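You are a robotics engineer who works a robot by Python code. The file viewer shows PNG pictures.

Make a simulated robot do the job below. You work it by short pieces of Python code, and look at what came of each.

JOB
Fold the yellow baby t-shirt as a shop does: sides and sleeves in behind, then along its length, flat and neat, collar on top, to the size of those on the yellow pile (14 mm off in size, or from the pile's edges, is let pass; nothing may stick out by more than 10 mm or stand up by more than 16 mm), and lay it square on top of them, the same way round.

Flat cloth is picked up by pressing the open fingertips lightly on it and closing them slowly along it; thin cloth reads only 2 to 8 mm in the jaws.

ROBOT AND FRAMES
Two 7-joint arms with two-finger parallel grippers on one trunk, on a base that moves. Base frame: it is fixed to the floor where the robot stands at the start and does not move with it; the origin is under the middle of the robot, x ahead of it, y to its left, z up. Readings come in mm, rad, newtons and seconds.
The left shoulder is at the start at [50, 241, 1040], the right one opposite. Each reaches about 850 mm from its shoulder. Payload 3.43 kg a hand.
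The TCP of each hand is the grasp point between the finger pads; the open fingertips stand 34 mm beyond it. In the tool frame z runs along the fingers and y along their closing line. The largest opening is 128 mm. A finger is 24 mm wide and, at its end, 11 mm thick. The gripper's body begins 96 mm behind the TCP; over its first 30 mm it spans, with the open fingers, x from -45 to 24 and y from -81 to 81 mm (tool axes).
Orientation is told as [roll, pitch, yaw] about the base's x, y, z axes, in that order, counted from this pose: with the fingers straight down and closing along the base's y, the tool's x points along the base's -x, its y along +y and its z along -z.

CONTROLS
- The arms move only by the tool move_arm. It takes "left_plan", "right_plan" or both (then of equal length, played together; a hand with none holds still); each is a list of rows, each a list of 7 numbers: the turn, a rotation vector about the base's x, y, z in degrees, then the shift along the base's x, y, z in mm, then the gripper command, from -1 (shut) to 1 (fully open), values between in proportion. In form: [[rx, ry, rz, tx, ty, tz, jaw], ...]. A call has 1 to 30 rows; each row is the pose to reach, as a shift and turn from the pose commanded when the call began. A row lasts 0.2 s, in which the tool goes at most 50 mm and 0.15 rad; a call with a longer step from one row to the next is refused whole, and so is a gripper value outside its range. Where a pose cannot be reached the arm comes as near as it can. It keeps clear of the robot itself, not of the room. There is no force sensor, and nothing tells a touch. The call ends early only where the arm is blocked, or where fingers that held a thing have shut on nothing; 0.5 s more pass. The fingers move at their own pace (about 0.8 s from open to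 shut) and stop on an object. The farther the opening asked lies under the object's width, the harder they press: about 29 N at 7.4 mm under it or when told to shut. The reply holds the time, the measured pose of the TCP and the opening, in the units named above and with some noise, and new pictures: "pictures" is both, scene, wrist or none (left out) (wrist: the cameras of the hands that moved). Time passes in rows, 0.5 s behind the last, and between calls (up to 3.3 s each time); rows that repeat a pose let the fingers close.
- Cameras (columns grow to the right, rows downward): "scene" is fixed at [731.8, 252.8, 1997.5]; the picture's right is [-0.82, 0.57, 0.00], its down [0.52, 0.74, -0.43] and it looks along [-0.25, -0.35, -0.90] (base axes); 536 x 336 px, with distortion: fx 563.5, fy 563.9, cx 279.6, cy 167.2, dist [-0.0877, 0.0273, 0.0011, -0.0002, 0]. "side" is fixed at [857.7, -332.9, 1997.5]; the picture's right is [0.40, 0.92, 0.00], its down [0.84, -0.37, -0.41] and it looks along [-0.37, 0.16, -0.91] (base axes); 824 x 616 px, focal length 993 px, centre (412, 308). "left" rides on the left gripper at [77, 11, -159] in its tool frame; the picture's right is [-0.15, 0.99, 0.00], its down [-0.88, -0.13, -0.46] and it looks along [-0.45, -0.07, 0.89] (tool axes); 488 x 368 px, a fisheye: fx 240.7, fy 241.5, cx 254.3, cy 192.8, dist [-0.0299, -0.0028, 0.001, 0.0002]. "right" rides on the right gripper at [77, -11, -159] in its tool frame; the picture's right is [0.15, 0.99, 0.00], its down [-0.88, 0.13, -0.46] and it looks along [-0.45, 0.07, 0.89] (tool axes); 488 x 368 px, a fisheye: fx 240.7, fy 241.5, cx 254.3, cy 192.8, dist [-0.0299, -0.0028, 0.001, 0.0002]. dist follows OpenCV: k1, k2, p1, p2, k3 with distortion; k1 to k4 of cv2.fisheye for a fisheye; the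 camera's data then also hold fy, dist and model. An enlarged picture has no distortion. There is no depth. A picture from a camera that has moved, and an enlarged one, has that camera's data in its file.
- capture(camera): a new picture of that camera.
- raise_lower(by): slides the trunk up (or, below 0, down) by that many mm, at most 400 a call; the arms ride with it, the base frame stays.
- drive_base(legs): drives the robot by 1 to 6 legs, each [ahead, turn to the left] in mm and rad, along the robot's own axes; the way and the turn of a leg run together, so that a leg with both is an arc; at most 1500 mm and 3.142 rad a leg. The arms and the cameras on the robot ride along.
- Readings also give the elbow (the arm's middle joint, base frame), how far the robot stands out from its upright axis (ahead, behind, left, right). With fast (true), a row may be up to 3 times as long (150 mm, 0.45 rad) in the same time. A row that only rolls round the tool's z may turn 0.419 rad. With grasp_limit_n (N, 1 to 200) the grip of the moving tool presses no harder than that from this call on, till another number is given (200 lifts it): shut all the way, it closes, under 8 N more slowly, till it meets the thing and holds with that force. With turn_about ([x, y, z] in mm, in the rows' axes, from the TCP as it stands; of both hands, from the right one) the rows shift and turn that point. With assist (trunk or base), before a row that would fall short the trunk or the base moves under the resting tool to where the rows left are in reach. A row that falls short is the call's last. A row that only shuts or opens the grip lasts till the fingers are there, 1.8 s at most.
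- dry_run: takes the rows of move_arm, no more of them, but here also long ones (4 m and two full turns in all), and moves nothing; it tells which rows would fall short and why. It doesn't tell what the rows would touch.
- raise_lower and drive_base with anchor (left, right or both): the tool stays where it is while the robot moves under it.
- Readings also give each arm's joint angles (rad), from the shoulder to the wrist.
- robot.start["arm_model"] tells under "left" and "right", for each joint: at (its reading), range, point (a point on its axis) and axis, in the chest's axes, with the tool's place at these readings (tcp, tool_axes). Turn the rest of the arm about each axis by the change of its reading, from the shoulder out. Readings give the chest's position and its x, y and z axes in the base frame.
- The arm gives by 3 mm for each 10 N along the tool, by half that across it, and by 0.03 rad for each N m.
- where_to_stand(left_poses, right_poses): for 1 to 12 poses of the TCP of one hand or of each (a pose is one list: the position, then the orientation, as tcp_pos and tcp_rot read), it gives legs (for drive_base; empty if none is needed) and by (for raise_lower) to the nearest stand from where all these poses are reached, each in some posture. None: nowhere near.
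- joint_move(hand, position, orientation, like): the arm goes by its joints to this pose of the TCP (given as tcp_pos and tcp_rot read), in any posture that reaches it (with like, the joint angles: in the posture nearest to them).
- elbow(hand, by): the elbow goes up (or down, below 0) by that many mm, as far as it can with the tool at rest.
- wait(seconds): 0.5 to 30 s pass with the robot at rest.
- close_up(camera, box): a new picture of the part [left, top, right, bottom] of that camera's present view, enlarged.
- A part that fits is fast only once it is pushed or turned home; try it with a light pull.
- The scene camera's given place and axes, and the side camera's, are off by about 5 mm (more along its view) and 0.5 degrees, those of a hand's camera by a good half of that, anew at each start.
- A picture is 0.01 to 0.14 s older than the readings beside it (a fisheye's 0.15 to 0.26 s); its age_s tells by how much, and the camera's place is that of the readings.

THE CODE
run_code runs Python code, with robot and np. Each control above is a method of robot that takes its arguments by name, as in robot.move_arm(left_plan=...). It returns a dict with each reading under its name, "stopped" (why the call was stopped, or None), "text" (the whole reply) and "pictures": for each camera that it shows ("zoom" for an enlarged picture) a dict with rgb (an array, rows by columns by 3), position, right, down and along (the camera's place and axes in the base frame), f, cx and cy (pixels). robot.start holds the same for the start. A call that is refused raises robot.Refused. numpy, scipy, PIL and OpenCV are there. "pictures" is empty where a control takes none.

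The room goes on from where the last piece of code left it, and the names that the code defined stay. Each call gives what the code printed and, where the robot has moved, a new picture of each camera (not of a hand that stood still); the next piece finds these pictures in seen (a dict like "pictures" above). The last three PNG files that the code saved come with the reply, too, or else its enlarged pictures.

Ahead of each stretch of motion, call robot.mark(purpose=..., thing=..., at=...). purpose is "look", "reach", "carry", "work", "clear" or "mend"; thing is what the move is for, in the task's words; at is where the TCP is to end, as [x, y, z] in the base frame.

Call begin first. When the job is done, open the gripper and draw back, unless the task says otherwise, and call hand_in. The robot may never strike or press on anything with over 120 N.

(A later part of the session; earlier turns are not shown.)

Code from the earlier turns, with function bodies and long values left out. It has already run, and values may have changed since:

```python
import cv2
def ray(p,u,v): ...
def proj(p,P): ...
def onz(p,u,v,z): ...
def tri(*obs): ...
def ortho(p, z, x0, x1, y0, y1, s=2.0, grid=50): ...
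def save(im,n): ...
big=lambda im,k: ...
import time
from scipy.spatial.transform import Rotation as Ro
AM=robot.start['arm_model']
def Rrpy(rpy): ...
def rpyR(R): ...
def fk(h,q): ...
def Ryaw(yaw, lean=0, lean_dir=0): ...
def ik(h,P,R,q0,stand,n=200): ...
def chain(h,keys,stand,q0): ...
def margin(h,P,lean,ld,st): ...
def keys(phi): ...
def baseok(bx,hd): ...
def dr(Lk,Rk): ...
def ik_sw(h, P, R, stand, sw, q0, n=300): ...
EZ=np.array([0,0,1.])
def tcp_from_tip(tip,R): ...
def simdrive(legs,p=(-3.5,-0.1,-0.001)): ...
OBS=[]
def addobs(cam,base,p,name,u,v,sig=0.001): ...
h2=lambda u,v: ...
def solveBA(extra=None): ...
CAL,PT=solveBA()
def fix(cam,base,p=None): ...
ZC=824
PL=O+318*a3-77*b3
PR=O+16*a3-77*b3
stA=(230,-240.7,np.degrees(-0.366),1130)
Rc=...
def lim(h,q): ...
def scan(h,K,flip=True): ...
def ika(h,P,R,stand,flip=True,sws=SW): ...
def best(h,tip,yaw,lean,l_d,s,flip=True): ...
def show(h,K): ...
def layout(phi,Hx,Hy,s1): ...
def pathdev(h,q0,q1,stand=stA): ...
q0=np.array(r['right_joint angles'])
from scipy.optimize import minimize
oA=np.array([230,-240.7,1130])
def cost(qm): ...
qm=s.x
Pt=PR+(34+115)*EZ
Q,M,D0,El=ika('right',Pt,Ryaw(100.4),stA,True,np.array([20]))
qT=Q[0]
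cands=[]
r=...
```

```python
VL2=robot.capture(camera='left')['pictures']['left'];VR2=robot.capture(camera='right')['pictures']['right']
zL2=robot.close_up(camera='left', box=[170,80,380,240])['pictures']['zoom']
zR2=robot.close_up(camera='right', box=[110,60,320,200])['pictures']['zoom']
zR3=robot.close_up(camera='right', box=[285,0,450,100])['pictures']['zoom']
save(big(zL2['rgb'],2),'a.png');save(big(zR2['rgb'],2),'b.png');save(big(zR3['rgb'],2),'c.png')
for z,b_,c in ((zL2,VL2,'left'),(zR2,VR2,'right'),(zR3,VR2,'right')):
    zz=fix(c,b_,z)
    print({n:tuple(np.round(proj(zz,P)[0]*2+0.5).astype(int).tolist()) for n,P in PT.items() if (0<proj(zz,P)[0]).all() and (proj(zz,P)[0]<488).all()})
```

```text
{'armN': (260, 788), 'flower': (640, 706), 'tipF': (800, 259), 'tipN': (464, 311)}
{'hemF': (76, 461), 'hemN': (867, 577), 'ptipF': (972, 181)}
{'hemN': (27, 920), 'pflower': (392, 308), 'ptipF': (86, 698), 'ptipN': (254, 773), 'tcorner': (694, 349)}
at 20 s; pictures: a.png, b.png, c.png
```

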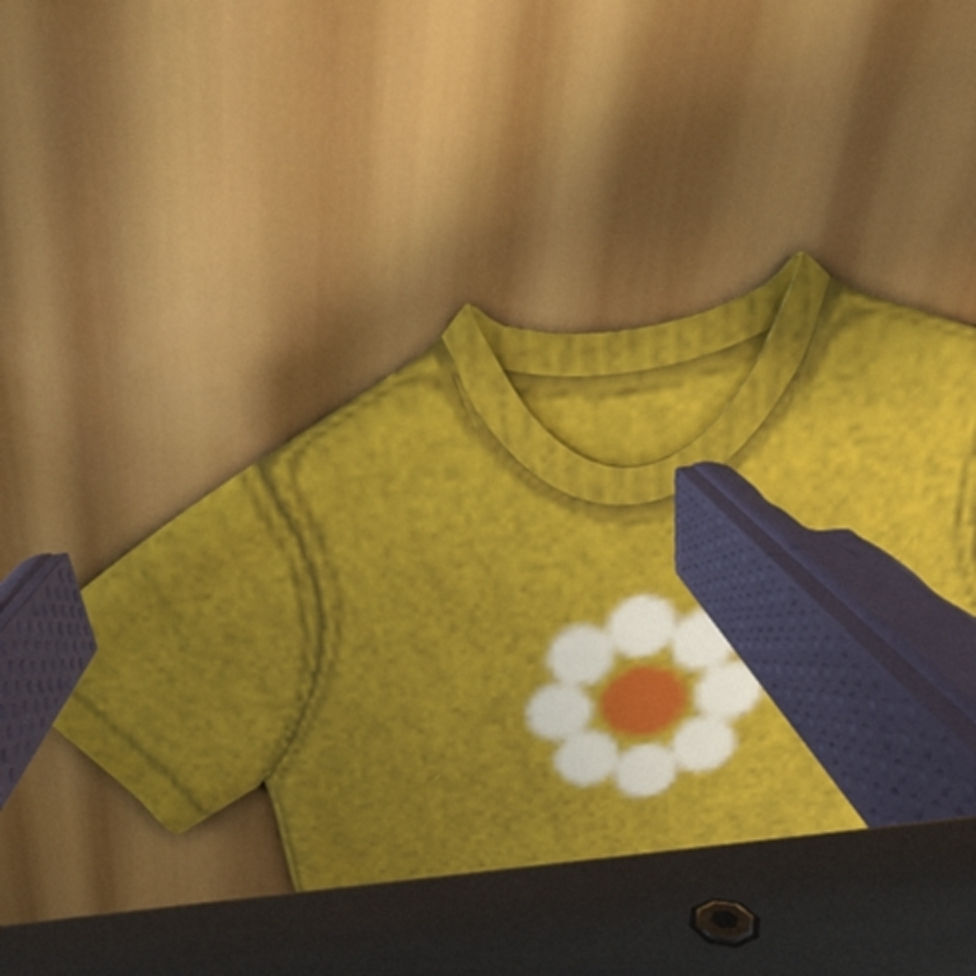

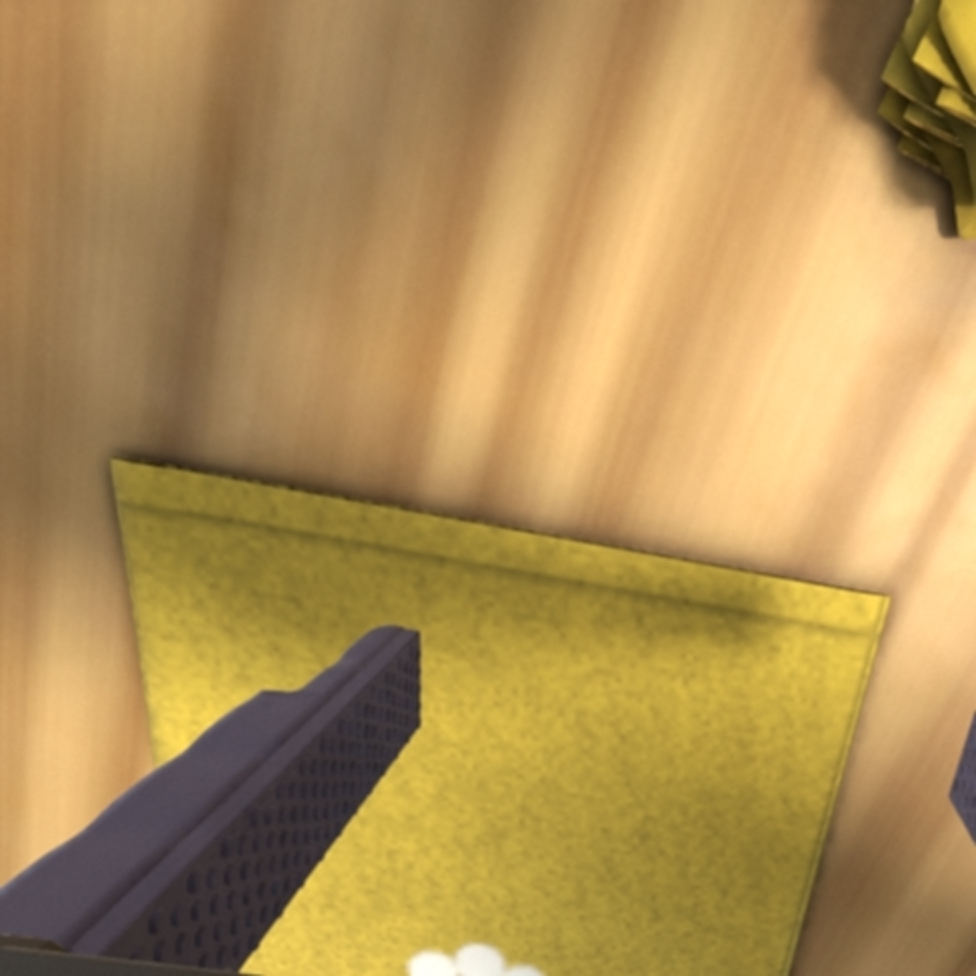

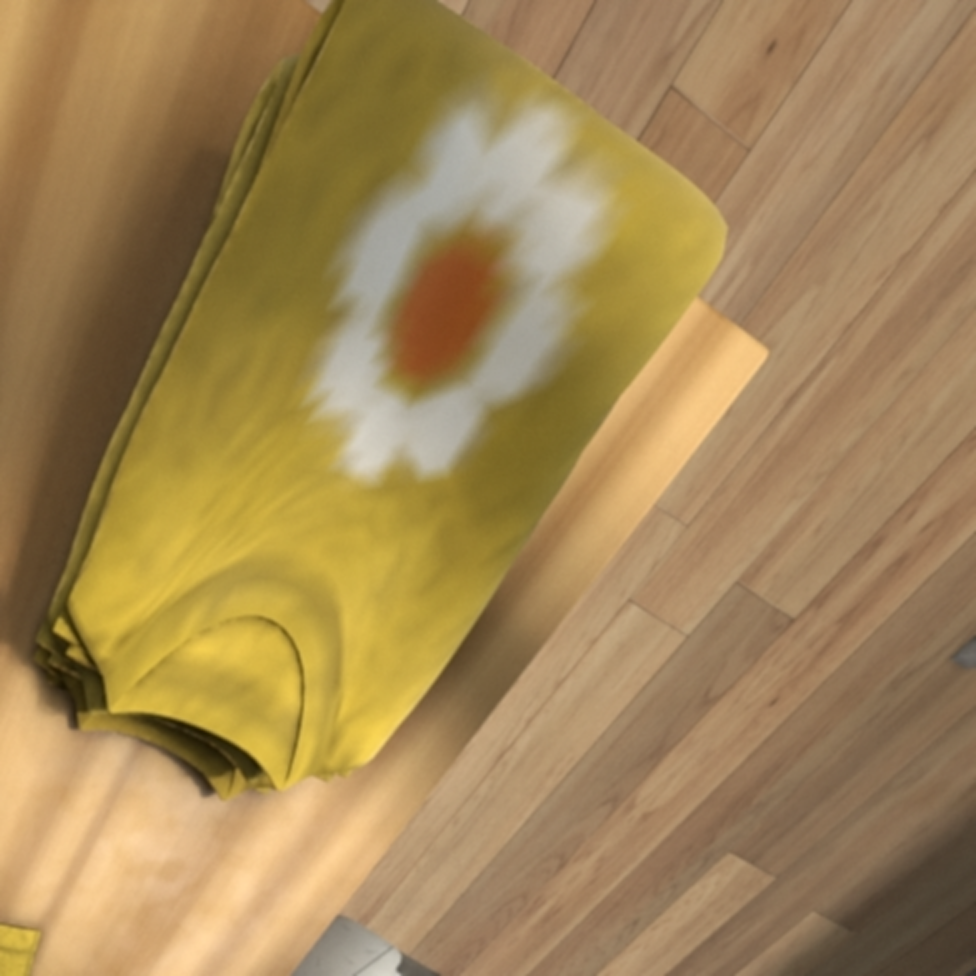

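```python
nb=len(OBS)
for n,u,v in [('armN',265,783),('flower',643,701),('tipF',802,252),('tipN',468,303)]: addobs('left',VL2,zL2,n,*h2(u,v),0.0015)
for n,u,v in [('hemF',110,459),('hemN',890,596)]: addobs('right',VR2,zR2,n,*h2(u,v),0.0015)
for n,u,v in [('hemN',41,929),('pflower',445,312),('ptipF',108,712),('ptipN',281,790),('tcorner',770,352)]: addobs('right',VR2,zR3,n,*h2(u,v),0.003)
CAL,PT2=solveBA()
print({k:v for k,v in VR2.items() if k!='rgb'});print({k:v for k,v in zR2.items() if k!='rgb'})
```

```text
cost 134.53895429645615 49
scene [  1.3   3.2 -15.9   4.6  -0.1   8.3]
side [ -0.6  -3.  -10.4   2.1   1.2  10. ]
left [-5.4  0.4  0.8 12.  -2.   5.1]
right [-2.8 -5.7 -1.9 -1.5  1.8 -1.8]
armN     [ 562.7 -152.8  817.3] [0.5 0.6 1.9]
cuffoN   [ 472.5 -109.8  818.1] [0.6 0.7 2. ]
flower   [ 697.1 -112.9  818.9] [0.6 0.6 1.9]
hemF     [ 870.5 -309.7  816.9] [1.  0.8 2. ]
hemN     [ 600.9 -355.8  820.2] [0.5 0.4 2. ]
pflower  [ 579.  -592.1  880.8] [0.8 1.  2.2]
ptipF    [ 627.6 -462.9  870.2] [0.7 0.7 2.3]
ptipN    [ 539.4 -460.9  875.5] [0.7 0.7 2.2]
tcorner  [ 428.6 -662.1  832.6] [1.  1.2 2.5]
tipF     [720.1  33.  817.1] [0.7 0.8 2. ]
tipN     [626.5  16.7 816.6] [0.7 0.8 2. ]
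{'position': array([ 686.2, -401.1, 1132. ]), 'right': array([-0.9, -0.3,  0. ]), 'down': array([-0.3,  0.8,  0.5]), 'along': array([-0.1,  0.4, -0.9]), 'f': 240.7, 'cx': 254.3, 'cy': 192.8, 'fy': 241.5, 'dist': array([-0., -0.,  0.,  0.]), 'model': 'fisheye', 'age_s': 0.243}
{'position': array([ 686.2, -401.1, 1132. ]), 'right': array([-0.9, -0.3,  0. ]), 'down': array([-0.3,  0.8,  0.5]), 'along': array([-0.1,  0.4, -0.9]), 'f': 433.0, 'cx': 350.0, 'cy': 396.9, 'age_s': 0.243}
at 20 s; pictures: none, as the robot has not moved
```

```python
c=robot.capture(camera='right');print(c['text'][:600]);VR3=c['pictures']['right']
np.set_printoptions(precision=4)
for V in (seen['right'],VR2,VR3): print(V['position'],V['right'],V['along'],V['age_s'])
R_=Rrpy(r['right_tcp_rot']);print(np.array(r['right_tcp_pos'])+R_@[77,-11,-159],R_@[0.1464,0.9892,0],R_@[-0.4526,0.0671,0.8892])
g=lambda im:cv2.cvtColor(im,cv2.COLOR_RGB2GRAY).astype(np.float32)[20:170,100:440]
print(cv2.phaseCorrelate(g(VR2['rgb']),g(VR3['rgb'])),cv2.phaseCorrelate(g(seen['right']['rgb']),g(VR3['rgb'])))
np.set_printoptions(precision=1)
for n,u,v in [('hemF',110,459),('hemN',890,596)]:
    uv=proj(VR2,onz(zR2,*h2(u,v),824));print(n,onz(zR2,*h2(u,v),824),PT[n],uv)
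print(onz(zR3,*h2(41,929),824),onz(zR3,*h2(770,352),821),onz(zR3,*h2(445,312),876),onz(zR3,*h2(108,712),872),onz(zR3,*h2(281,790),874))
print({k:v for k,v in zR3.items() if k!='rgb'})
p,rr,pts,_=fk('right',np.array(r['right_joint angles']));print(Rc@p+oA,np.round(rpyR(Rc@rr),3).tolist())
```

```text
taken
[ 686.2 -401.1 1132. ] [-0.9468 -0.3218  0.0001] [-0.1454  0.4274 -0.8923] 0.243
[ 686.2 -401.1 1132. ] [-0.9468 -0.3218  0.0001] [-0.1454  0.4274 -0.8923] 0.243
[ 686.2 -401.1 1132. ] [-0.9468 -0.3218  0.0001] [-0.1454  0.4274 -0.8923] 0.243
[ 685.737  -401.112  1132.2303] [-0.9469 -0.3213  0.0004] [-0.1467  0.4306 -0.8906]
((0.0008608440364810122, -0.0010642287062694322), 1.008081842493128) ((-0.00947895938989518, 0.011434003885455013), 1.0015856830455638)
hemF [ 862.7 -308.8  824. ] [ 872.6 -304.7  824.5] [[117.  114.6]]
hemN [ 597.5 -350.5  824. ] [ 606.8 -354.4  823.9] [[305.2 139.4]]
[ 597.6 -351.7  824. ] [ 409.  -670.1  821. ] [ 570.6 -593.6  876. ] [ 623.5 -457.9  872. ] [ 532.2 -456.3  874. ]
{'position': array([ 686.2, -401.1, 1132. ]), 'right': array([-0.9, -0.3,  0. ]), 'down': array([-0.3,  0.8,  0.5]), 'along': array([-0.1,  0.4, -0.9]), 'f': 242.9, 'cx': -33.2, 'cy': 520.8, 'age_s': 0.243}
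[ 660.1 -328.2  973.1] [0.002, 0.003, 1.751]
at 20 s; pictures: none, as the robot has not moved
```

```python
OBS=OBS[:nb+4]
CAL,PT=solveBA()
CMD={h:(np.array(r[h+'_tcp_pos']),Rrpy(r[h+'_tcp_rot'])) for h in ('left','right')}
CMD['left']=(PL+124*EZ,Ryaw(-79.6));CMD['right']=(PR+149*EZ,Ryaw(100.4))
JAW={'left':128.,'right':128.}
jw=lambda w:float(np.clip(w/64-1,-1,1))
def torows(h,seq):
    P0,R0_=CMD[h]
    return [[float(x) for x in np.r_[Ro.from_matrix(R@R0_.T).as_rotvec(degrees=True),np.array(P)-P0,jw(w)]] for P,R,w in seq]
def play(L=None,R=None,dry=False,quiet=False,**kw):
    global r
    args={}
    if L is not None: args['left_plan']=torows('left',L)
    if R is not None: args['right_plan']=torows('right',R)
    if dry:
        d=robot.dry_run(**args);print('DRY:',d['text']);return d
    r=robot.move_arm(**args,**kw)
    for h,seq in (('left',L),('right',R)):
        if seq is None: continue
        P,Rr,w=seq[-1];m=np.array(r[h+'_tcp_pos'])
        ang=np.degrees(Ro.from_matrix(Rrpy(r[h+'_tcp_rot'])@Rr.T).magnitude())
        print(h,'cmd',np.array(P),'meas-cmd',m-P,'ang %.1f'%ang,'width',r[h+'_width'],np.round(r[h+'_joint angles'],2).tolist())
        CMD[h]=(np.array(P,float),Rr);JAW[h]=w
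        if r['stopped'] or np.linalg.norm(m-P)>15: CMD[h]=(m,Rrpy(r[h+'_tcp_rot']));print('  CMD reset')
    print('t',r['time'],'stopped',r['stopped'],'chest',r['chest position'])
    if r['stopped'] or not quiet and 'short' in r['text']: print(r['text'])
    return r
from scipy.spatial.transform import Slerp
from scipy.interpolate import PchipInterpolator
def tipof(h): P,R=CMD[h];return P+34*R[:,2]
def path(h,keys):
    # keys: (row, tip, R, width); smooth curve through fingertip points, starting at the commanded pose
    ks=[(0,tipof(h),CMD[h][1],JAW[h])]+list(keys)
    t=np.array([k[0] for k in ks],float);f=PchipInterpolator(t,np.array([k[1] for k in ks],float))
    sl=Slerp(t,Ro.from_matrix([k[2] for k in ks]));out=[]
    for i in range(1,int(t[-1])+1):
        R=sl(i).as_matrix();out.append((f(i)-34*R[:,2],R,float(np.interp(i,t,[k[3] for k in ks]))))
    return out
def lay(phi,Hx,Hy):
    U=np.array([np.cos(np.radians(phi)),np.sin(np.radians(phi)),0]);return U,np.array([-U[1],U[0],0]),np.array([Hx,Hy,ZC])
phi=20;U,Wv,H=lay(phi,515,-335);ld=phi-90
SEP=302
def pair(mid,ang,lean,w=0,dz=0):
    u=np.array([np.cos(np.radians(ang)),np.sin(np.radians(ang)),0])
    return (np.array(mid)+u*SEP/2+dz*EZ,Ryaw(ang-180,lean,ang-90),w),(np.array(mid)-u*SEP/2-dz*EZ,Ryaw(ang,lean,ang-90),w)
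M0=(PL+PR)/2;Mend=H+167*U-75*Wv
ks=[(3,M0,100.4,0),(6,M0+[25,0,95],100.4,0),(10,M0+[60,10,230],88,0),(17,[630,-75,ZC+285],30,6),(21,Mend+150*Wv+170*EZ,22,12),(27,Mend+5*EZ,20,10)]
KLs=[(k,*pair(m,a_,l)[0]) for k,m,a_,l in ks];KRs=[(k,*pair(m,a_,l)[1]) for k,m,a_,l in ks]
d=play(path('left',KLs),path('right',KRs),dry=True)
for k in KLs: print(k[1])
```

```text
cost 15.261915575544284 42
scene [-0.9 -0.1 -3.  -0.3 -4.1  1.7]
side [ 0.4  0.2 -4.8 -0.2  0.7  0.1]
left [-0.4 -0.2  2.7  2.9 -1.1  0.9]
right [ 0.1  0.3 -0.6 -0.4  1.3 -0.5]
armN     [ 568.5 -153.   820.8] [0.9 1.  2.2]
cuffoN   [ 478.8 -110.9  821.9] [1.1 1.1 2.3]
flower   [ 701.5 -112.8  822.4] [0.8 0.9 2.3]
hemF     [ 874.6 -305.   822. ] [1.3 1.1 2.5]
hemN     [ 607.9 -354.7  821.5] [1.  1.  2.3]
pflower  [ 588.2 -590.8  874.5] [1.5 1.6 2.9]
ptipF    [ 635.  -461.   869.1] [1.3 1.3 2.7]
ptipN    [ 548.  -459.6  871.8] [1.3 1.3 2.7]
tcorner  [ 437.5 -665.2  817.2] [1.7 2.3 4.2]
tipF     [723.1  31.5 821.2] [0.9 1.  2.4]
tipN     [630.8  14.9 820.8] [0.9 1.  2.4]
DRY: right hand would fall short: row 16, 17, 18 (row 16: the arm would meet the robot's body; short by 30.0 mm and 0.122 rad; another posture of the arm reaches the last pose; with assist the robot looks for a place from which the rows are in reach)
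[606.7 -30.5 824.2]
[631.7 -30.5 919.2]
[ 699.2  -18.2 1054.2]
[ 760.8    0.5 1109. ]
[ 786.3 -150.8  994. ]
[ 839.5 -296.7  829. ]
at 20 s; pictures: scene, side
```

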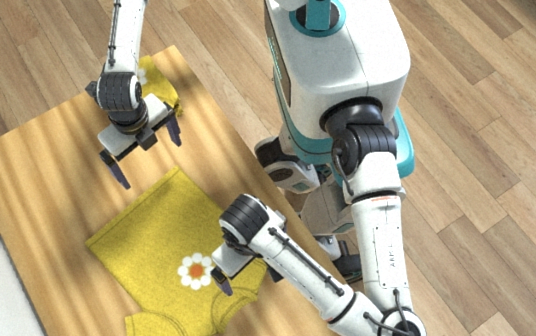

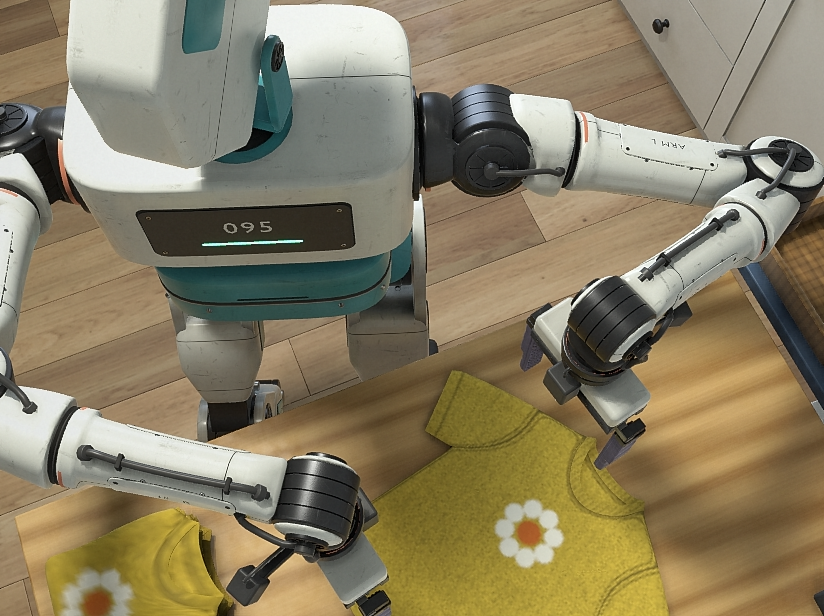

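```python
ZC=822
def pair(mid,ang,lean,inl=0,w=0,dz=0,sep=None):
    sep=sep or SEP
    u=np.array([np.cos(np.radians(ang)),np.sin(np.radians(ang)),0]);ax=np.array([-u[1],u[0],0])
    Ri=lambda t:Ro.from_rotvec(ax*np.radians(t)).as_matrix()
    return (np.array(mid)+u*sep/2+dz*EZ,Ri(-inl*0.3)@Ryaw(ang-180,lean,ang-90),w),(np.array(mid)-u*sep/2-dz*EZ,Ri(inl)@Ryaw(ang,lean,ang-90),w)
for phi,Hx,Hy,inl,wd in ((20,520,-340,12,300),(20,520,-340,18,320),(15,510,-330,12,300),(15,510,-330,18,320)):
    U,Wv,H=lay(phi,Hx,Hy);Mend=H+167*U-75*Wv
    ks=[(3,M0,100.4,0,0),(6,M0+[25,0,95],100.4,0,0),(10,M0+[55,20,230],85,0,4),(17,Mend+wd*Wv+10*U+285*EZ,phi+8,8,inl),(21,Mend+160*Wv+170*EZ,phi+2,12,inl*0.6),(27,Mend+5*EZ,phi,10,0)]
    KLs=[(k,*pair(m,a_,l,i)[0]) for k,m,a_,l,i in ks];KRs=[(k,*pair(m,a_,l,i)[1]) for k,m,a_,l,i in ks]
    print(phi,inl,wd,KLs[3][1],KRs[3][1],KLs[-1][1],KRs[-1][1]);d=play(path('left',KLs),path('right',KRs),dry=True)
```

```text
20 12 300 [ 742.7    2.9 1107. ] [ 476.  -138.9 1107. ] [ 844.5 -301.7  827. ] [ 560.7 -405.   827. ]
DRY: right hand would fall short: row 12, 13, 14, 15, 16, 17, 18, 19 (row 12: the arm would meet the robot's body; short by 38.0 mm and 0.14 rad; another posture of the arm reaches the last pose; with assist the robot looks for a place from which the rows are in reach)
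20 18 320 [ 735.9   21.7 1107. ] [ 469.2 -120.1 1107. ] [ 844.5 -301.7  827. ] [ 560.7 -405.   827. ]
DRY: right hand would fall short: row 11, 12, 13, 14, 15, 16, 17, 18, 19 (row 11: the arm would meet the robot's body; short by 8.0 mm and 0.052 rad; another posture of the arm reaches the last pose; with assist the robot looks for a place from which the rows are in reach)
15 12 300 [ 761.7   -7.9 1107. ] [ 483.7 -125.9 1107. ] [ 836.6 -320.1  827. ] [ 544.9 -398.3  827. ]
DRY: right hand would fall short: row 12, 13, 14, 15, 16, 17, 18, 19 (row 12: the arm would meet the robot's body; short by 31.0 mm and 0.122 rad; another posture of the arm reaches the last pose; with assist the robot looks for a place from which the rows are in reach)
15 18 320 [ 756.6   11.5 1107. ] [ 478.6 -106.5 1107. ] [ 836.6 -320.1  827. ] [ 544.9 -398.3  827. ]
DRY: right hand would fall short: row 11, 12, 13, 14, 15, 16, 17, 18, 19 (row 11: the arm would meet the robot's body; short by 9.0 mm and 0.07 rad; another posture of the arm reaches the last pose; with assist the robot looks for a place from which the rows are in reach)
at 20 s; pictures: scene, side
```

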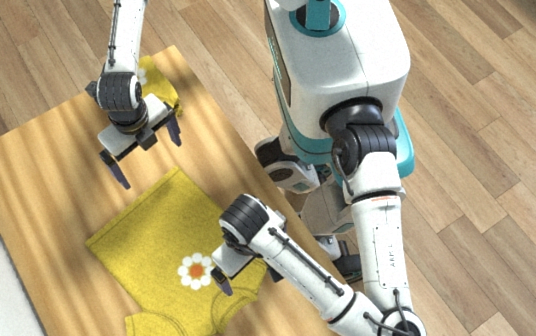

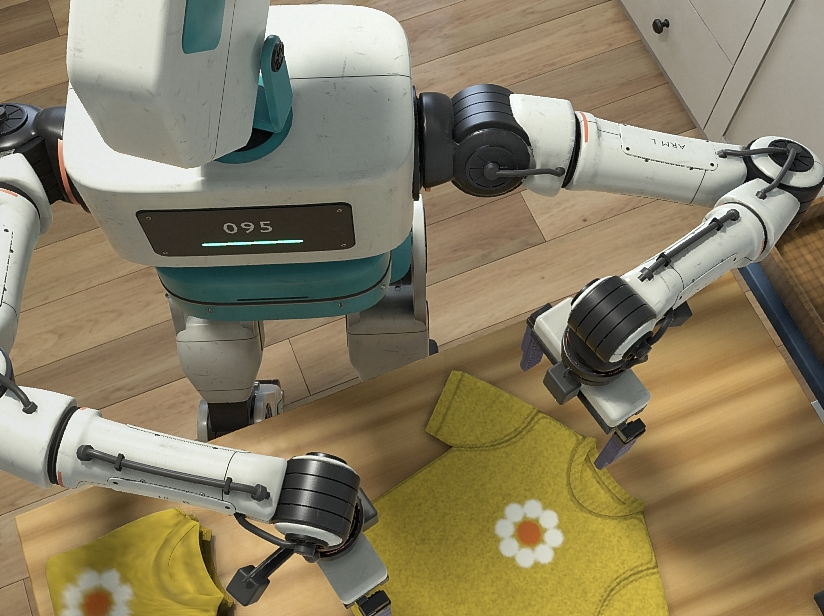

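```python
import re
def probe(h,keys):
    seq=[(np.array(t,float)-34*R[:,2],R,0) for t,R in keys]
    d=robot.dry_run(**{h+'_plan':torows(h,seq)});return d['text']
for z in (1107,1010,900):
    for y in (-140,-200,-260):
        out=[]
        for x in (480,510,540,570,600):
            t=probe('right',[(PR,Ryaw(100.4)),((680,-290,z),Ryaw(80)),((x,y,z),Ryaw(28,8,-62))])
            m=re.search(r'short by ([\d.]+) mm',t);out.append('ok' if not m else m.group(1)+('b' if 'body' in t else 'j'))
        print(z,y,out)
print(t)
```

```text
1107 -140 ['15.0b', '15.0b', '15.0b', '15.0b', '15.0b']
1107 -200 ['15.0b', '15.0b', '15.0b', '15.0b', '15.0b']
1107 -260 ['15.0b', '15.0b', '15.0b', '15.0b', '15.0b']
1010 -140 ['23.0b', '41.0b', '56.0b', '85.0b', '111.0b']
1010 -200 ['ok', 'ok', 'ok', 'ok', 'ok']
1010 -260 ['ok', 'ok', 'ok', 'ok', 'ok']
900 -140 ['13.0b', '17.0b', '29.0b', '45.0b', '83.0b']
900 -200 ['ok', 'ok', 'ok', 'ok', 'ok']
900 -260 ['ok', 'ok', 'ok', 'ok', 'ok']
every row is in reach
at 20 s; pictures: scene, side
```

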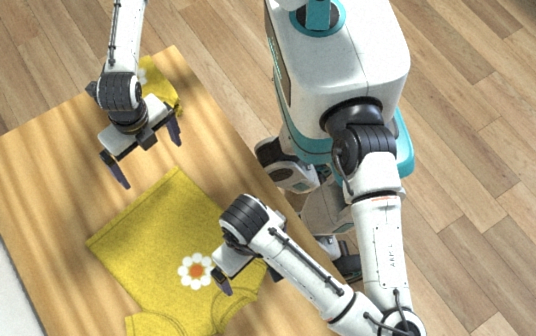

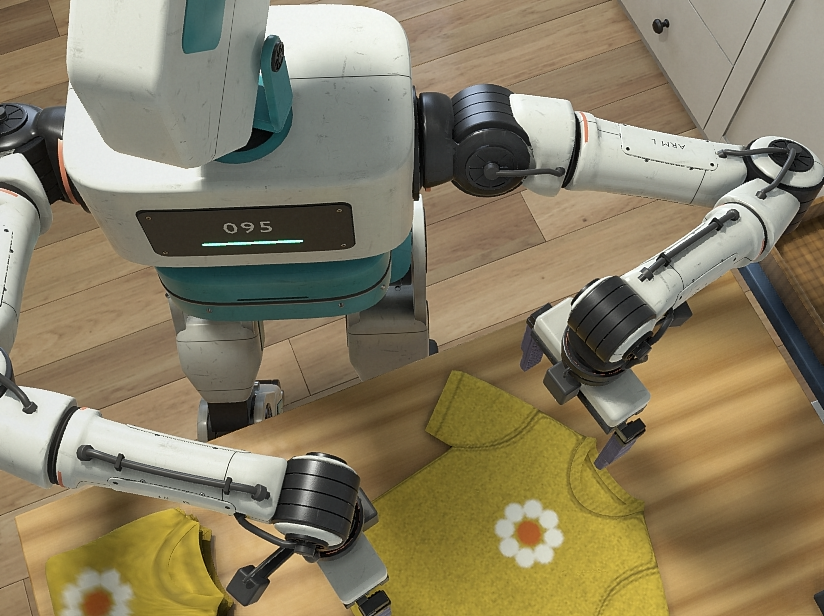

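```python
def pr(h,keys):
    t=probe(h,keys);m=re.search(r'short by ([\d.]+) mm and ([\d.]+)',t);k=re.search(r'\(row (\d+)',t)
    return 'ok' if not m else 'r%s:%s/%s%s'%(k.group(1),m.group(1),m.group(2),'b' if 'body' in t else 'j')
for z in (1040,1075,1107):
    for yaw in (130,100,70,40,10):
        print(z,yaw,[pr('right',[((661,-327,950),Ryaw(100.4)),((x,y,980),Ryaw(yaw)),((x,y,z),Ryaw(yaw))]) for x,y in ((680,-290),(600,-290),(520,-290),(600,-400),(520,-220))])
```

```text
1040 130 ['ok', 'ok', 'ok', 'ok', 'ok']
1040 100 ['ok', 'ok', 'ok', 'ok', 'ok']
1040 70 ['ok', 'ok', 'ok', 'ok', 'ok']
1040 40 ['ok', 'ok', 'ok', 'ok', 'ok']
1040 10 ['ok', 'ok', 'ok', 'ok', 'ok']
1075 130 ['ok', 'ok', 'ok', 'ok', 'ok']
1075 100 ['ok', 'ok', 'ok', 'ok', 'ok']
1075 70 ['ok', 'ok', 'ok', 'ok', 'ok']
1075 40 ['ok', 'ok', 'ok', 'ok', 'ok']
1075 10 ['ok', 'ok', 'ok', 'ok', 'ok']
1107 130 ['r3:16.0/0.0b', 'ok', 'ok', 'ok', 'ok']
1107 100 ['r3:19.0/0.0b', 'ok', 'ok', 'ok', 'ok']
1107 70 ['r3:20.0/0.0b', 'ok', 'ok', 'ok', 'ok']
1107 40 ['r3:29.0/0.0b', 'ok', 'ok', 'ok', 'ok']
1107 10 ['r3:21.0/0.0b', 'ok', 'ok', 'ok', 'ok']
at 20 s; pictures: scene, side
```

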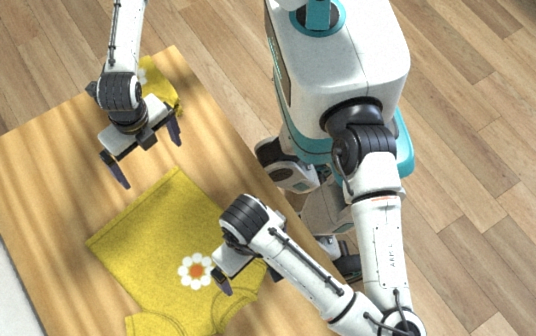

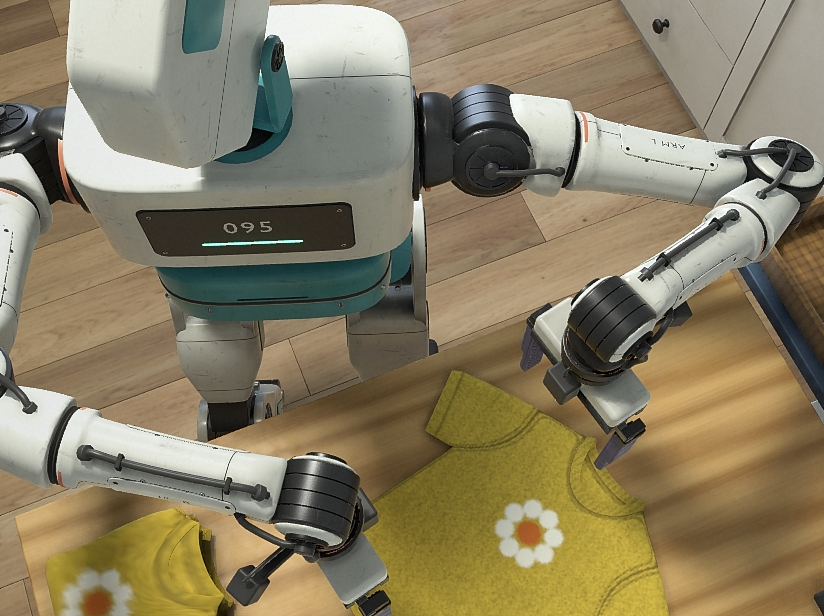

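```python
def q2of(h,tip,R,s=stA,sws=(0,20,40)):
    Q,M,D0,El=ika(h,tcp_from_tip(tip,R),R,s,True,np.array(sws));return np.round(Q[:,1],2).tolist(),round(D0),np.round(Q[:,0],2).tolist()
for p in ((680,-290,1107),(680,-290,1075),(680,-290,980),(520,-220,1107),(600,-290,1107)): print(p,q2of('right',p,Ryaw(70)))
for p in ((700,-270,900),(720,-270,900),(740,-270,900),(640,-230,900),(670,-230,900),(700,-230,900),(560,-200,850),(600,-200,850),(640,-200,850),(470,-170,830),(500,-170,830)):
    print(p,pr('right',[((661,-327,950),Ryaw(100.4)),((p[0],p[1]-60,p[2]),Ryaw(90)),(p,Ryaw(90))]),q2of('right',p,Ryaw(90)))
seqR=path('right',KRs)
for i in (8,9,10,11,12,14,16,18,19,20): print(i+1,seqR[i][0],q2of('right',seqR[i][0]+34*seqR[i][1][:,2],seqR[i][1]))
```

```text
(680, -290, 1107) ([-0.31, -0.29, -0.3], 582, [2.0, 2.13, 2.26])
(680, -290, 1075) ([-0.26, -0.24, -0.27], 569, [1.93, 2.08, 2.23])
(680, -290, 980) ([-0.18, -0.18, -0.22], 540, [1.77, 1.95, 2.13])
(520, -220, 1107) ([-0.25, -0.17, -0.14], 489, [1.98, 2.2, 2.42])
(600, -290, 1107) ([-0.12, -0.07, -0.08], 516, [1.97, 2.17, 2.37])
(700, -270, 900) ok ([-0.27, -0.28, -0.34], 554, [1.64, 1.81, 1.97])
(720, -270, 900) r3:12.0/0.0b ([-0.33, -0.34, -0.39], 573, [1.64, 1.79, 1.93])
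(740, -270, 900) r3:35.0/0.0b ([-0.42, -0.43, -0.47], 591, [1.64, 1.76, 1.87])
(640, -230, 900) ok ([-0.26, -0.27, -0.33], 518, [1.64, 1.84, 2.05])
(670, -230, 900) r3:10.0/0.0b ([-0.32, -0.33, -0.39], 544, [1.64, 1.82, 2.0])
(700, -230, 900) r3:34.0/0.0b ([-0.4, -0.41, -0.46], 571, [1.64, 1.8, 1.95])
(560, -200, 850) ok ([-0.27, -0.29, -0.36], 466, [1.55, 1.8, 2.04])
(600, -200, 850) ok ([-0.3, -0.33, -0.4], 498, [1.55, 1.78, 2.0])
(640, -200, 850) r3:26.0/0.0b ([-0.36, -0.38, -0.45], 532, [1.55, 1.75, 1.95])
(470, -170, 830) r3:55.0/0.0b ([-0.35, -0.39, -0.45], 421, [1.52, 1.8, 2.08])
(500, -170, 830) r3:10.0/0.0b ([-0.34, -0.38, -0.45], 442, [1.52, 1.79, 2.05])
9 [ 680.  -314.7 1065.8] ([-0.18, -0.17, -0.21], 550, [1.85, 2.02, 2.19])
10 [ 676.  -307.1 1088.1] ([-0.23, -0.21, -0.24], 559, [1.89, 2.05, 2.22])
11 [ 663.5 -290.1 1100.6] ([-0.3, -0.28, -0.3], 569, [1.92, 2.07, 2.22])
12 [ 635.8 -258.8 1111.7] ([-0.38, -0.35, -0.37], 573, [1.95, 2.1, 2.25])
13 [ 599.2 -219.6 1121.3] ([-0.46, -0.43, -0.43], 574, [1.98, 2.13, 2.28])
15 [ 524.5 -142.  1134.7] ([-0.62, -0.58, -0.57], 579, [2.05, 2.2, 2.35])
17 [ 490.  -106.8 1139. ] ([-0.68, -0.63, -0.62], 581, [2.07, 2.22, 2.37])
19 [ 498.2 -165.5 1096. ] ([-0.37, -0.32, -0.32], 517, [1.9, 2.11, 2.32])
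20 [ 506.  -213.7 1058.4] ([-0.17, -0.14, -0.15], 475, [1.82, 2.05, 2.29])
21 [ 512.9 -253.8 1024.7] ([-0.01, 0.01, -0.03], 443, [1.76, 2.01, 2.26])
at 20 s; pictures: scene, side
```

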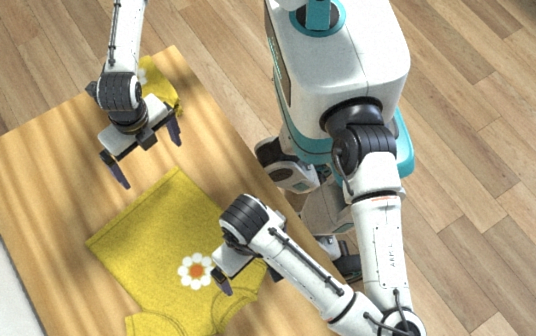

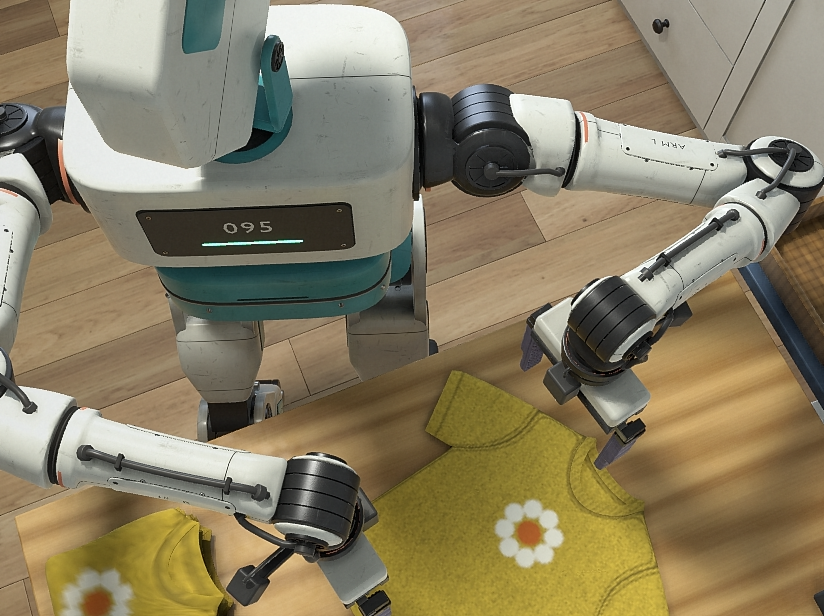

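```python
for h in ('left','right'): AM[h]['range'][1][0]=-0.28
def pair(mid,ang,lL,lR,w=0,dz=0,sep=None):
    sep=sep or SEP
    u=np.array([np.cos(np.radians(ang)),np.sin(np.radians(ang)),0])
    return (np.array(mid)+u*sep/2+dz*EZ,Ryaw(ang-180,lL,ang-90),w),(np.array(mid)-u*sep/2-dz*EZ,Ryaw(ang,lR,ang-90),w)
def marg(h,seq,s=None):
    out=[]
    for P,R,w in seq:
        Q,M,D0,El=ika(h,P,R,s or stA);m=M.min(1);i=m.argmax();out.append('%.2f/%d'%(m[i],M[i].argmin()+1))
    return ' '.join(out)
for phi,Hx,Hy,wd,da in ((20,520,-340,305,12),(25,530,-350,305,12),(15,510,-330,305,12)):
    U,Wv,H=lay(phi,Hx,Hy);Mend=H+167*U-75*Wv
    ks=[(3,M0,100.4,0,0),(6,M0+[20,0,95],100.4,0,0),(10,M0+[30,10,220],80,0,0),(17,Mend+wd*Wv+15*U+285*EZ,phi+da,8,22),(21,Mend+160*Wv+170*EZ,phi+3,12,20),(27,Mend+5*EZ,phi,10,10)]
    KLs=[(k,*pair(m,a_,l,i)[0]) for k,m,a_,l,i in ks];KRs=[(k,*pair(m,a_,l,i)[1]) for k,m,a_,l,i in ks]
    print(phi,wd,KLs[3][1],KRs[3][1],KLs[-1][1],KRs[-1][1]);sl,sr=path('left',KLs),path('right',KRs)
    print(marg('left',sl[2::2]));print(marg('right',sr[2::2]));d=play(sl,sr,dry=True)
```

```text
20 305 [ 740.4   18.4 1107. ] [ 484.3 -141.6 1107. ] [ 844.5 -301.7  827. ] [ 560.7 -405.   827. ]
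0.07/4 0.10/4 0.23/6 0.20/6 0.19/6 0.12/3 0.08/6 0.09/6 0.18/6 0.34/3 0.42/3 0.46/3 0.21/4
0.27/2 0.24/2 0.22/2 0.24/2 0.25/2 0.19/2 0.13/2 0.14/2 0.28/2 0.49/2 0.59/4 0.58/4 0.62/4
DRY: every row is in reach
25 305 [ 718.3   26.2 1107. ] [ 477.2 -155.5 1107. ] [ 849.9 -283.6  827. ] [ 576.2 -411.2  827. ]
0.07/4 0.10/4 0.23/6 0.20/6 0.17/1 0.10/6 0.08/6 0.03/6 0.19/6 0.31/6 0.40/3 0.45/3 0.24/4
0.27/2 0.24/2 0.22/2 0.24/2 0.25/2 0.21/2 0.15/2 0.16/2 0.30/2 0.50/2 0.60/6 0.65/4 0.70/4
DRY: every row is in reach
15 305 [ 760.8    7.8 1107. ] [ 491.7 -129.3 1107. ] [ 836.6 -320.1  827. ] [ 544.9 -398.3  827. ]
0.07/4 0.10/4 0.23/6 0.20/6 0.18/6 0.15/6 0.13/6 0.10/3 0.23/6 0.35/6 0.42/6 0.47/3 0.20/4
0.27/2 0.24/2 0.22/2 0.24/2 0.25/2 0.18/2 0.10/2 0.11/2 0.26/2 0.48/2 0.54/4 0.51/4 0.54/4
DRY: every row is in reach
at 20 s; pictures: scene, side
```

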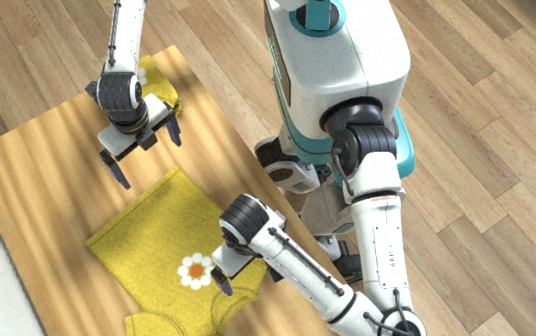

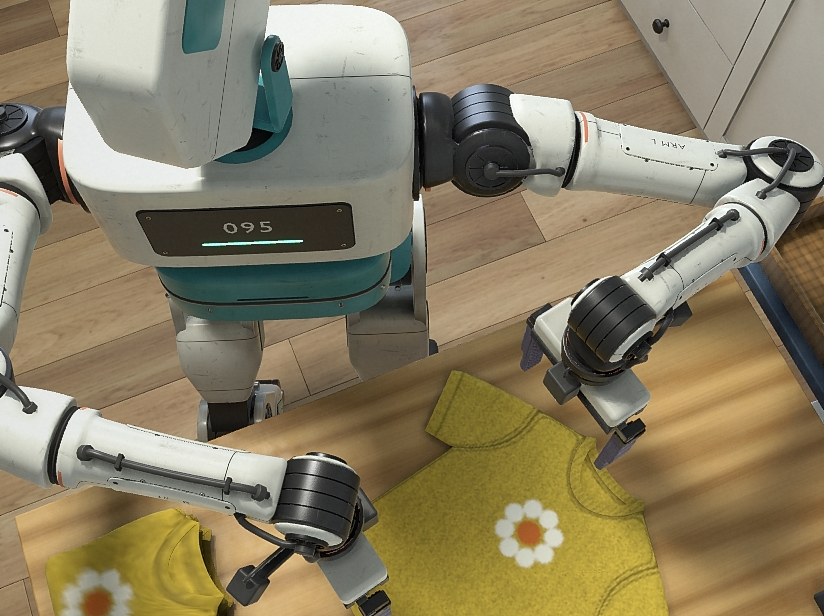

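```python
O=(PT['hemN']+PT['hemF'])/2;T=(PT['tipN']+PT['tipF'])/2
a3=T-O;a3[2]=0;a3/=np.linalg.norm(a3);b3=np.array([a3[1],-a3[0],0])
PL=O+318*a3-77*b3;PR=O+17*a3-77*b3;PL[2]=PR[2]=ZC;SEP=301;print(PL,PR)
robot.mark(purpose='reach',thing='yellow baby t-shirt, fold line',at=[float(PL[0]),float(PL[1]),ZC+32])
sl=path('left',[(4,PL+20*EZ,Ryaw(-79.7),50),(6,PL+4*EZ,Ryaw(-79.7),50)])
sr=path('right',[(4,PR+20*EZ,Ryaw(100.3),50),(6,PR+4*EZ,Ryaw(100.3),50)])
play(sl,sr)
def handzoom(h,box=None,k=2,name=None):
    box=box or ([175,95,335,225] if h=='left' else [175,95,335,225])
    z=robot.close_up(camera=h,box=box)['pictures']['zoom'];save(big(z['rgb'],k),name or h+'_z.png');return z
zl_=handzoom('left');zr_=handzoom('right')
```

```text
[608.5 -30.8 822. ] [ 662.5 -326.9  822. ]
left cmd [608.5 -30.8 860. ] meas-cmd [-0.1  0.2 -0.2] ang 0.2 width 50.5 [0.2, 1.52, -0.33, 2.44, 1.44, -1.53, -0.14]
right cmd [ 662.5 -326.9  860. ] meas-cmd [-0.3 -0.1  0. ] ang 0.2 width 50.5 [1.74, -0.05, -1.88, 1.38, 1.8, -1.29, -0.75]
t 21.4 stopped None chest [230.6, -240.6, 1129.7]
at 21 s; pictures: scene, right, left, side, left_z.png, right_z.png
```

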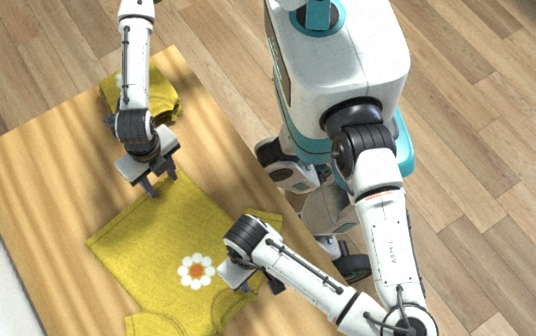

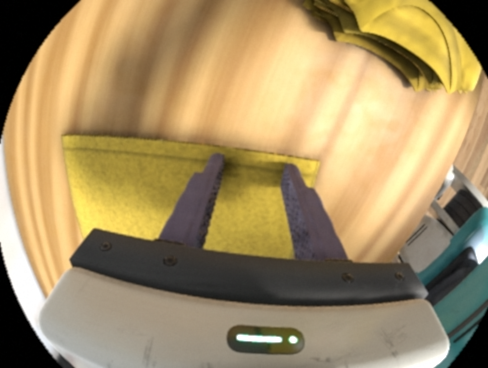

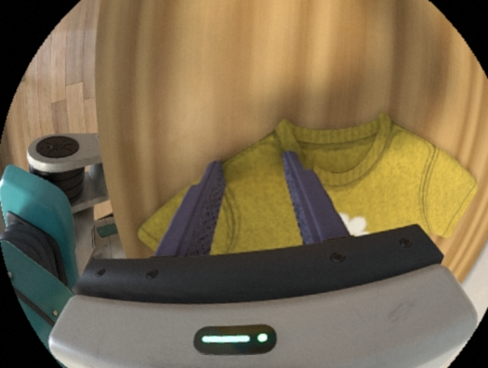

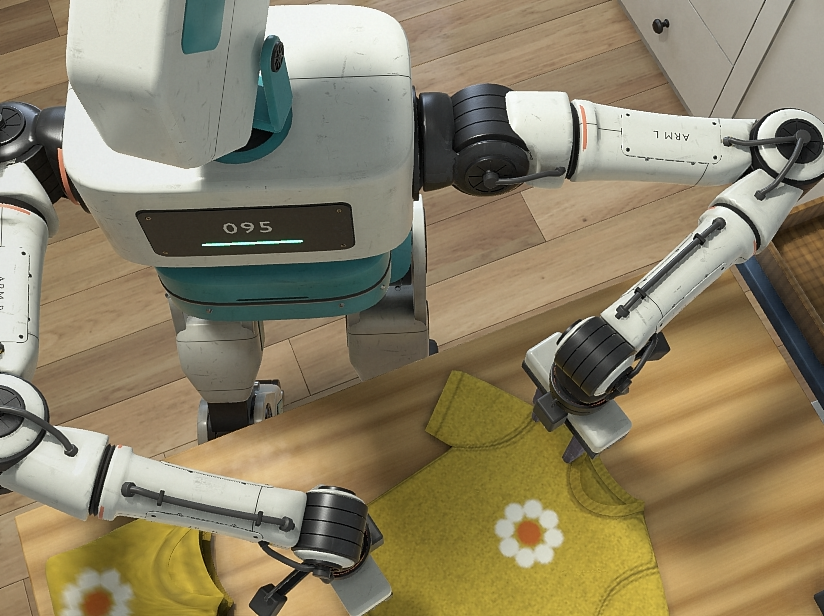

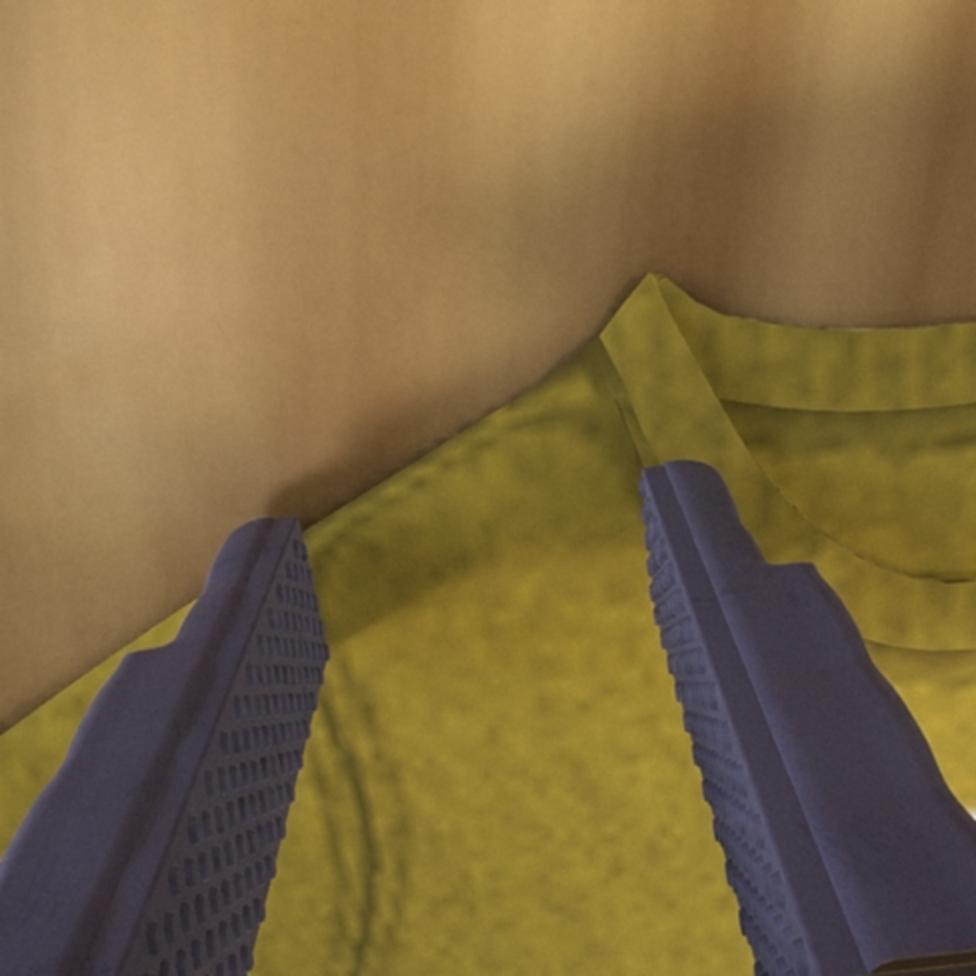

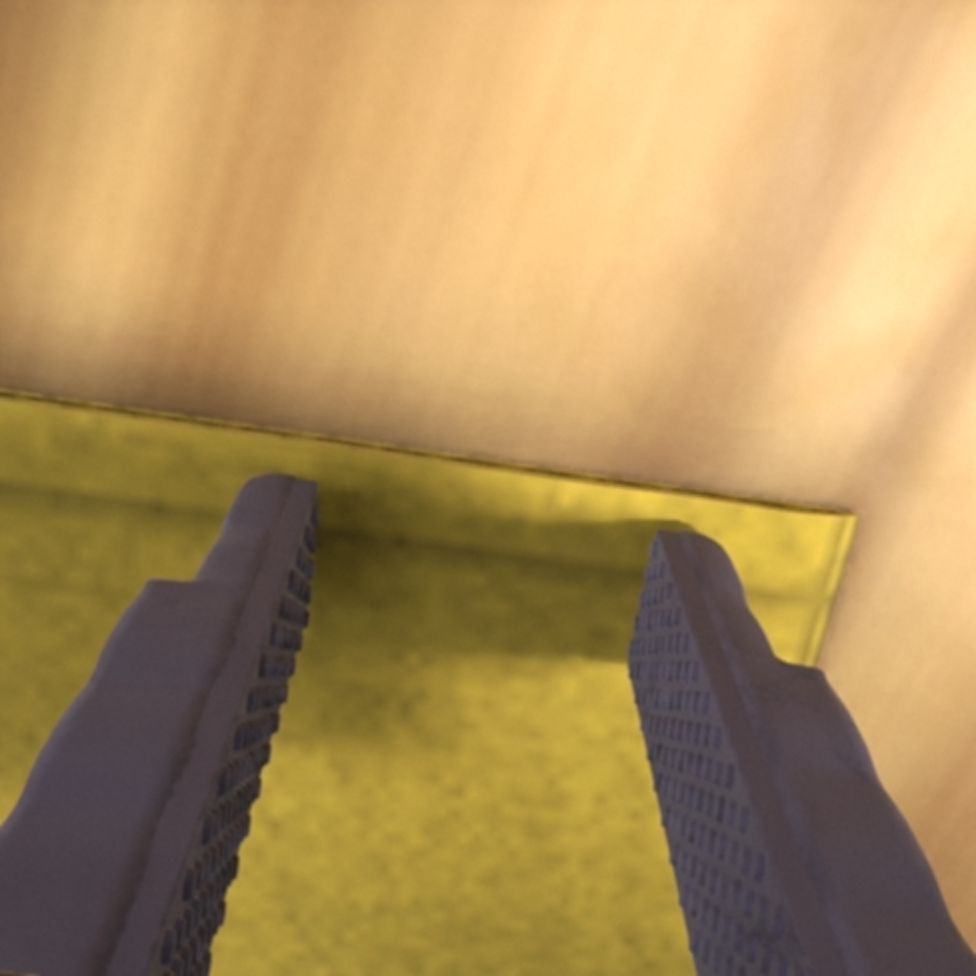

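```python
for h,z,pts_ in (('left',zl_,[('tipN',652,273),('f1',298,519),('f2',642,470)]),('right',zr_,[('hemN',857,516),('f1',318,484),('f2',657,532)])):
    zz=fix(h,seen[h],z)
    for n,u,v in pts_:
        p=onz(zz,*h2(u,v),821 if n[0]!='f' else 826);print(h,n,round((p-O)@a3,1),round((p-O)@b3,1))
PR=PR+1.0*b3
sl=path('left',[(2,PL-5*EZ,Ryaw(-79.7),50)]);sr=path('right',[(2,PR-5*EZ,Ryaw(100.3),50)])
play(sl,sr);zl_=handzoom('left');zr_=handzoom('right')
```

```text
left tipN 359.3 -47.5
left f1 332.2 -104.4
left f2 332.1 -52.1
right hemN -0.1 -134.8
right f1 5.7 -50.4
right f2 5.5 -103.2
left cmd [608.5 -30.8 851. ] meas-cmd [-0.3 -0.   5.3] ang 0.4 width 50.5 [0.19, 1.51, -0.34, 2.44, 1.42, -1.52, -0.14]
right cmd [ 663.4 -326.7  851. ] meas-cmd [-0.6  0.1  5.6] ang 0.3 width 50.5 [1.72, -0.05, -1.89, 1.36, 1.79, -1.29, -0.75]
t 22.1 stopped None chest [228.9, -240.8, 1130.2]
at 22 s; pictures: scene, right, left, side, left_z.png, right_z.png
```

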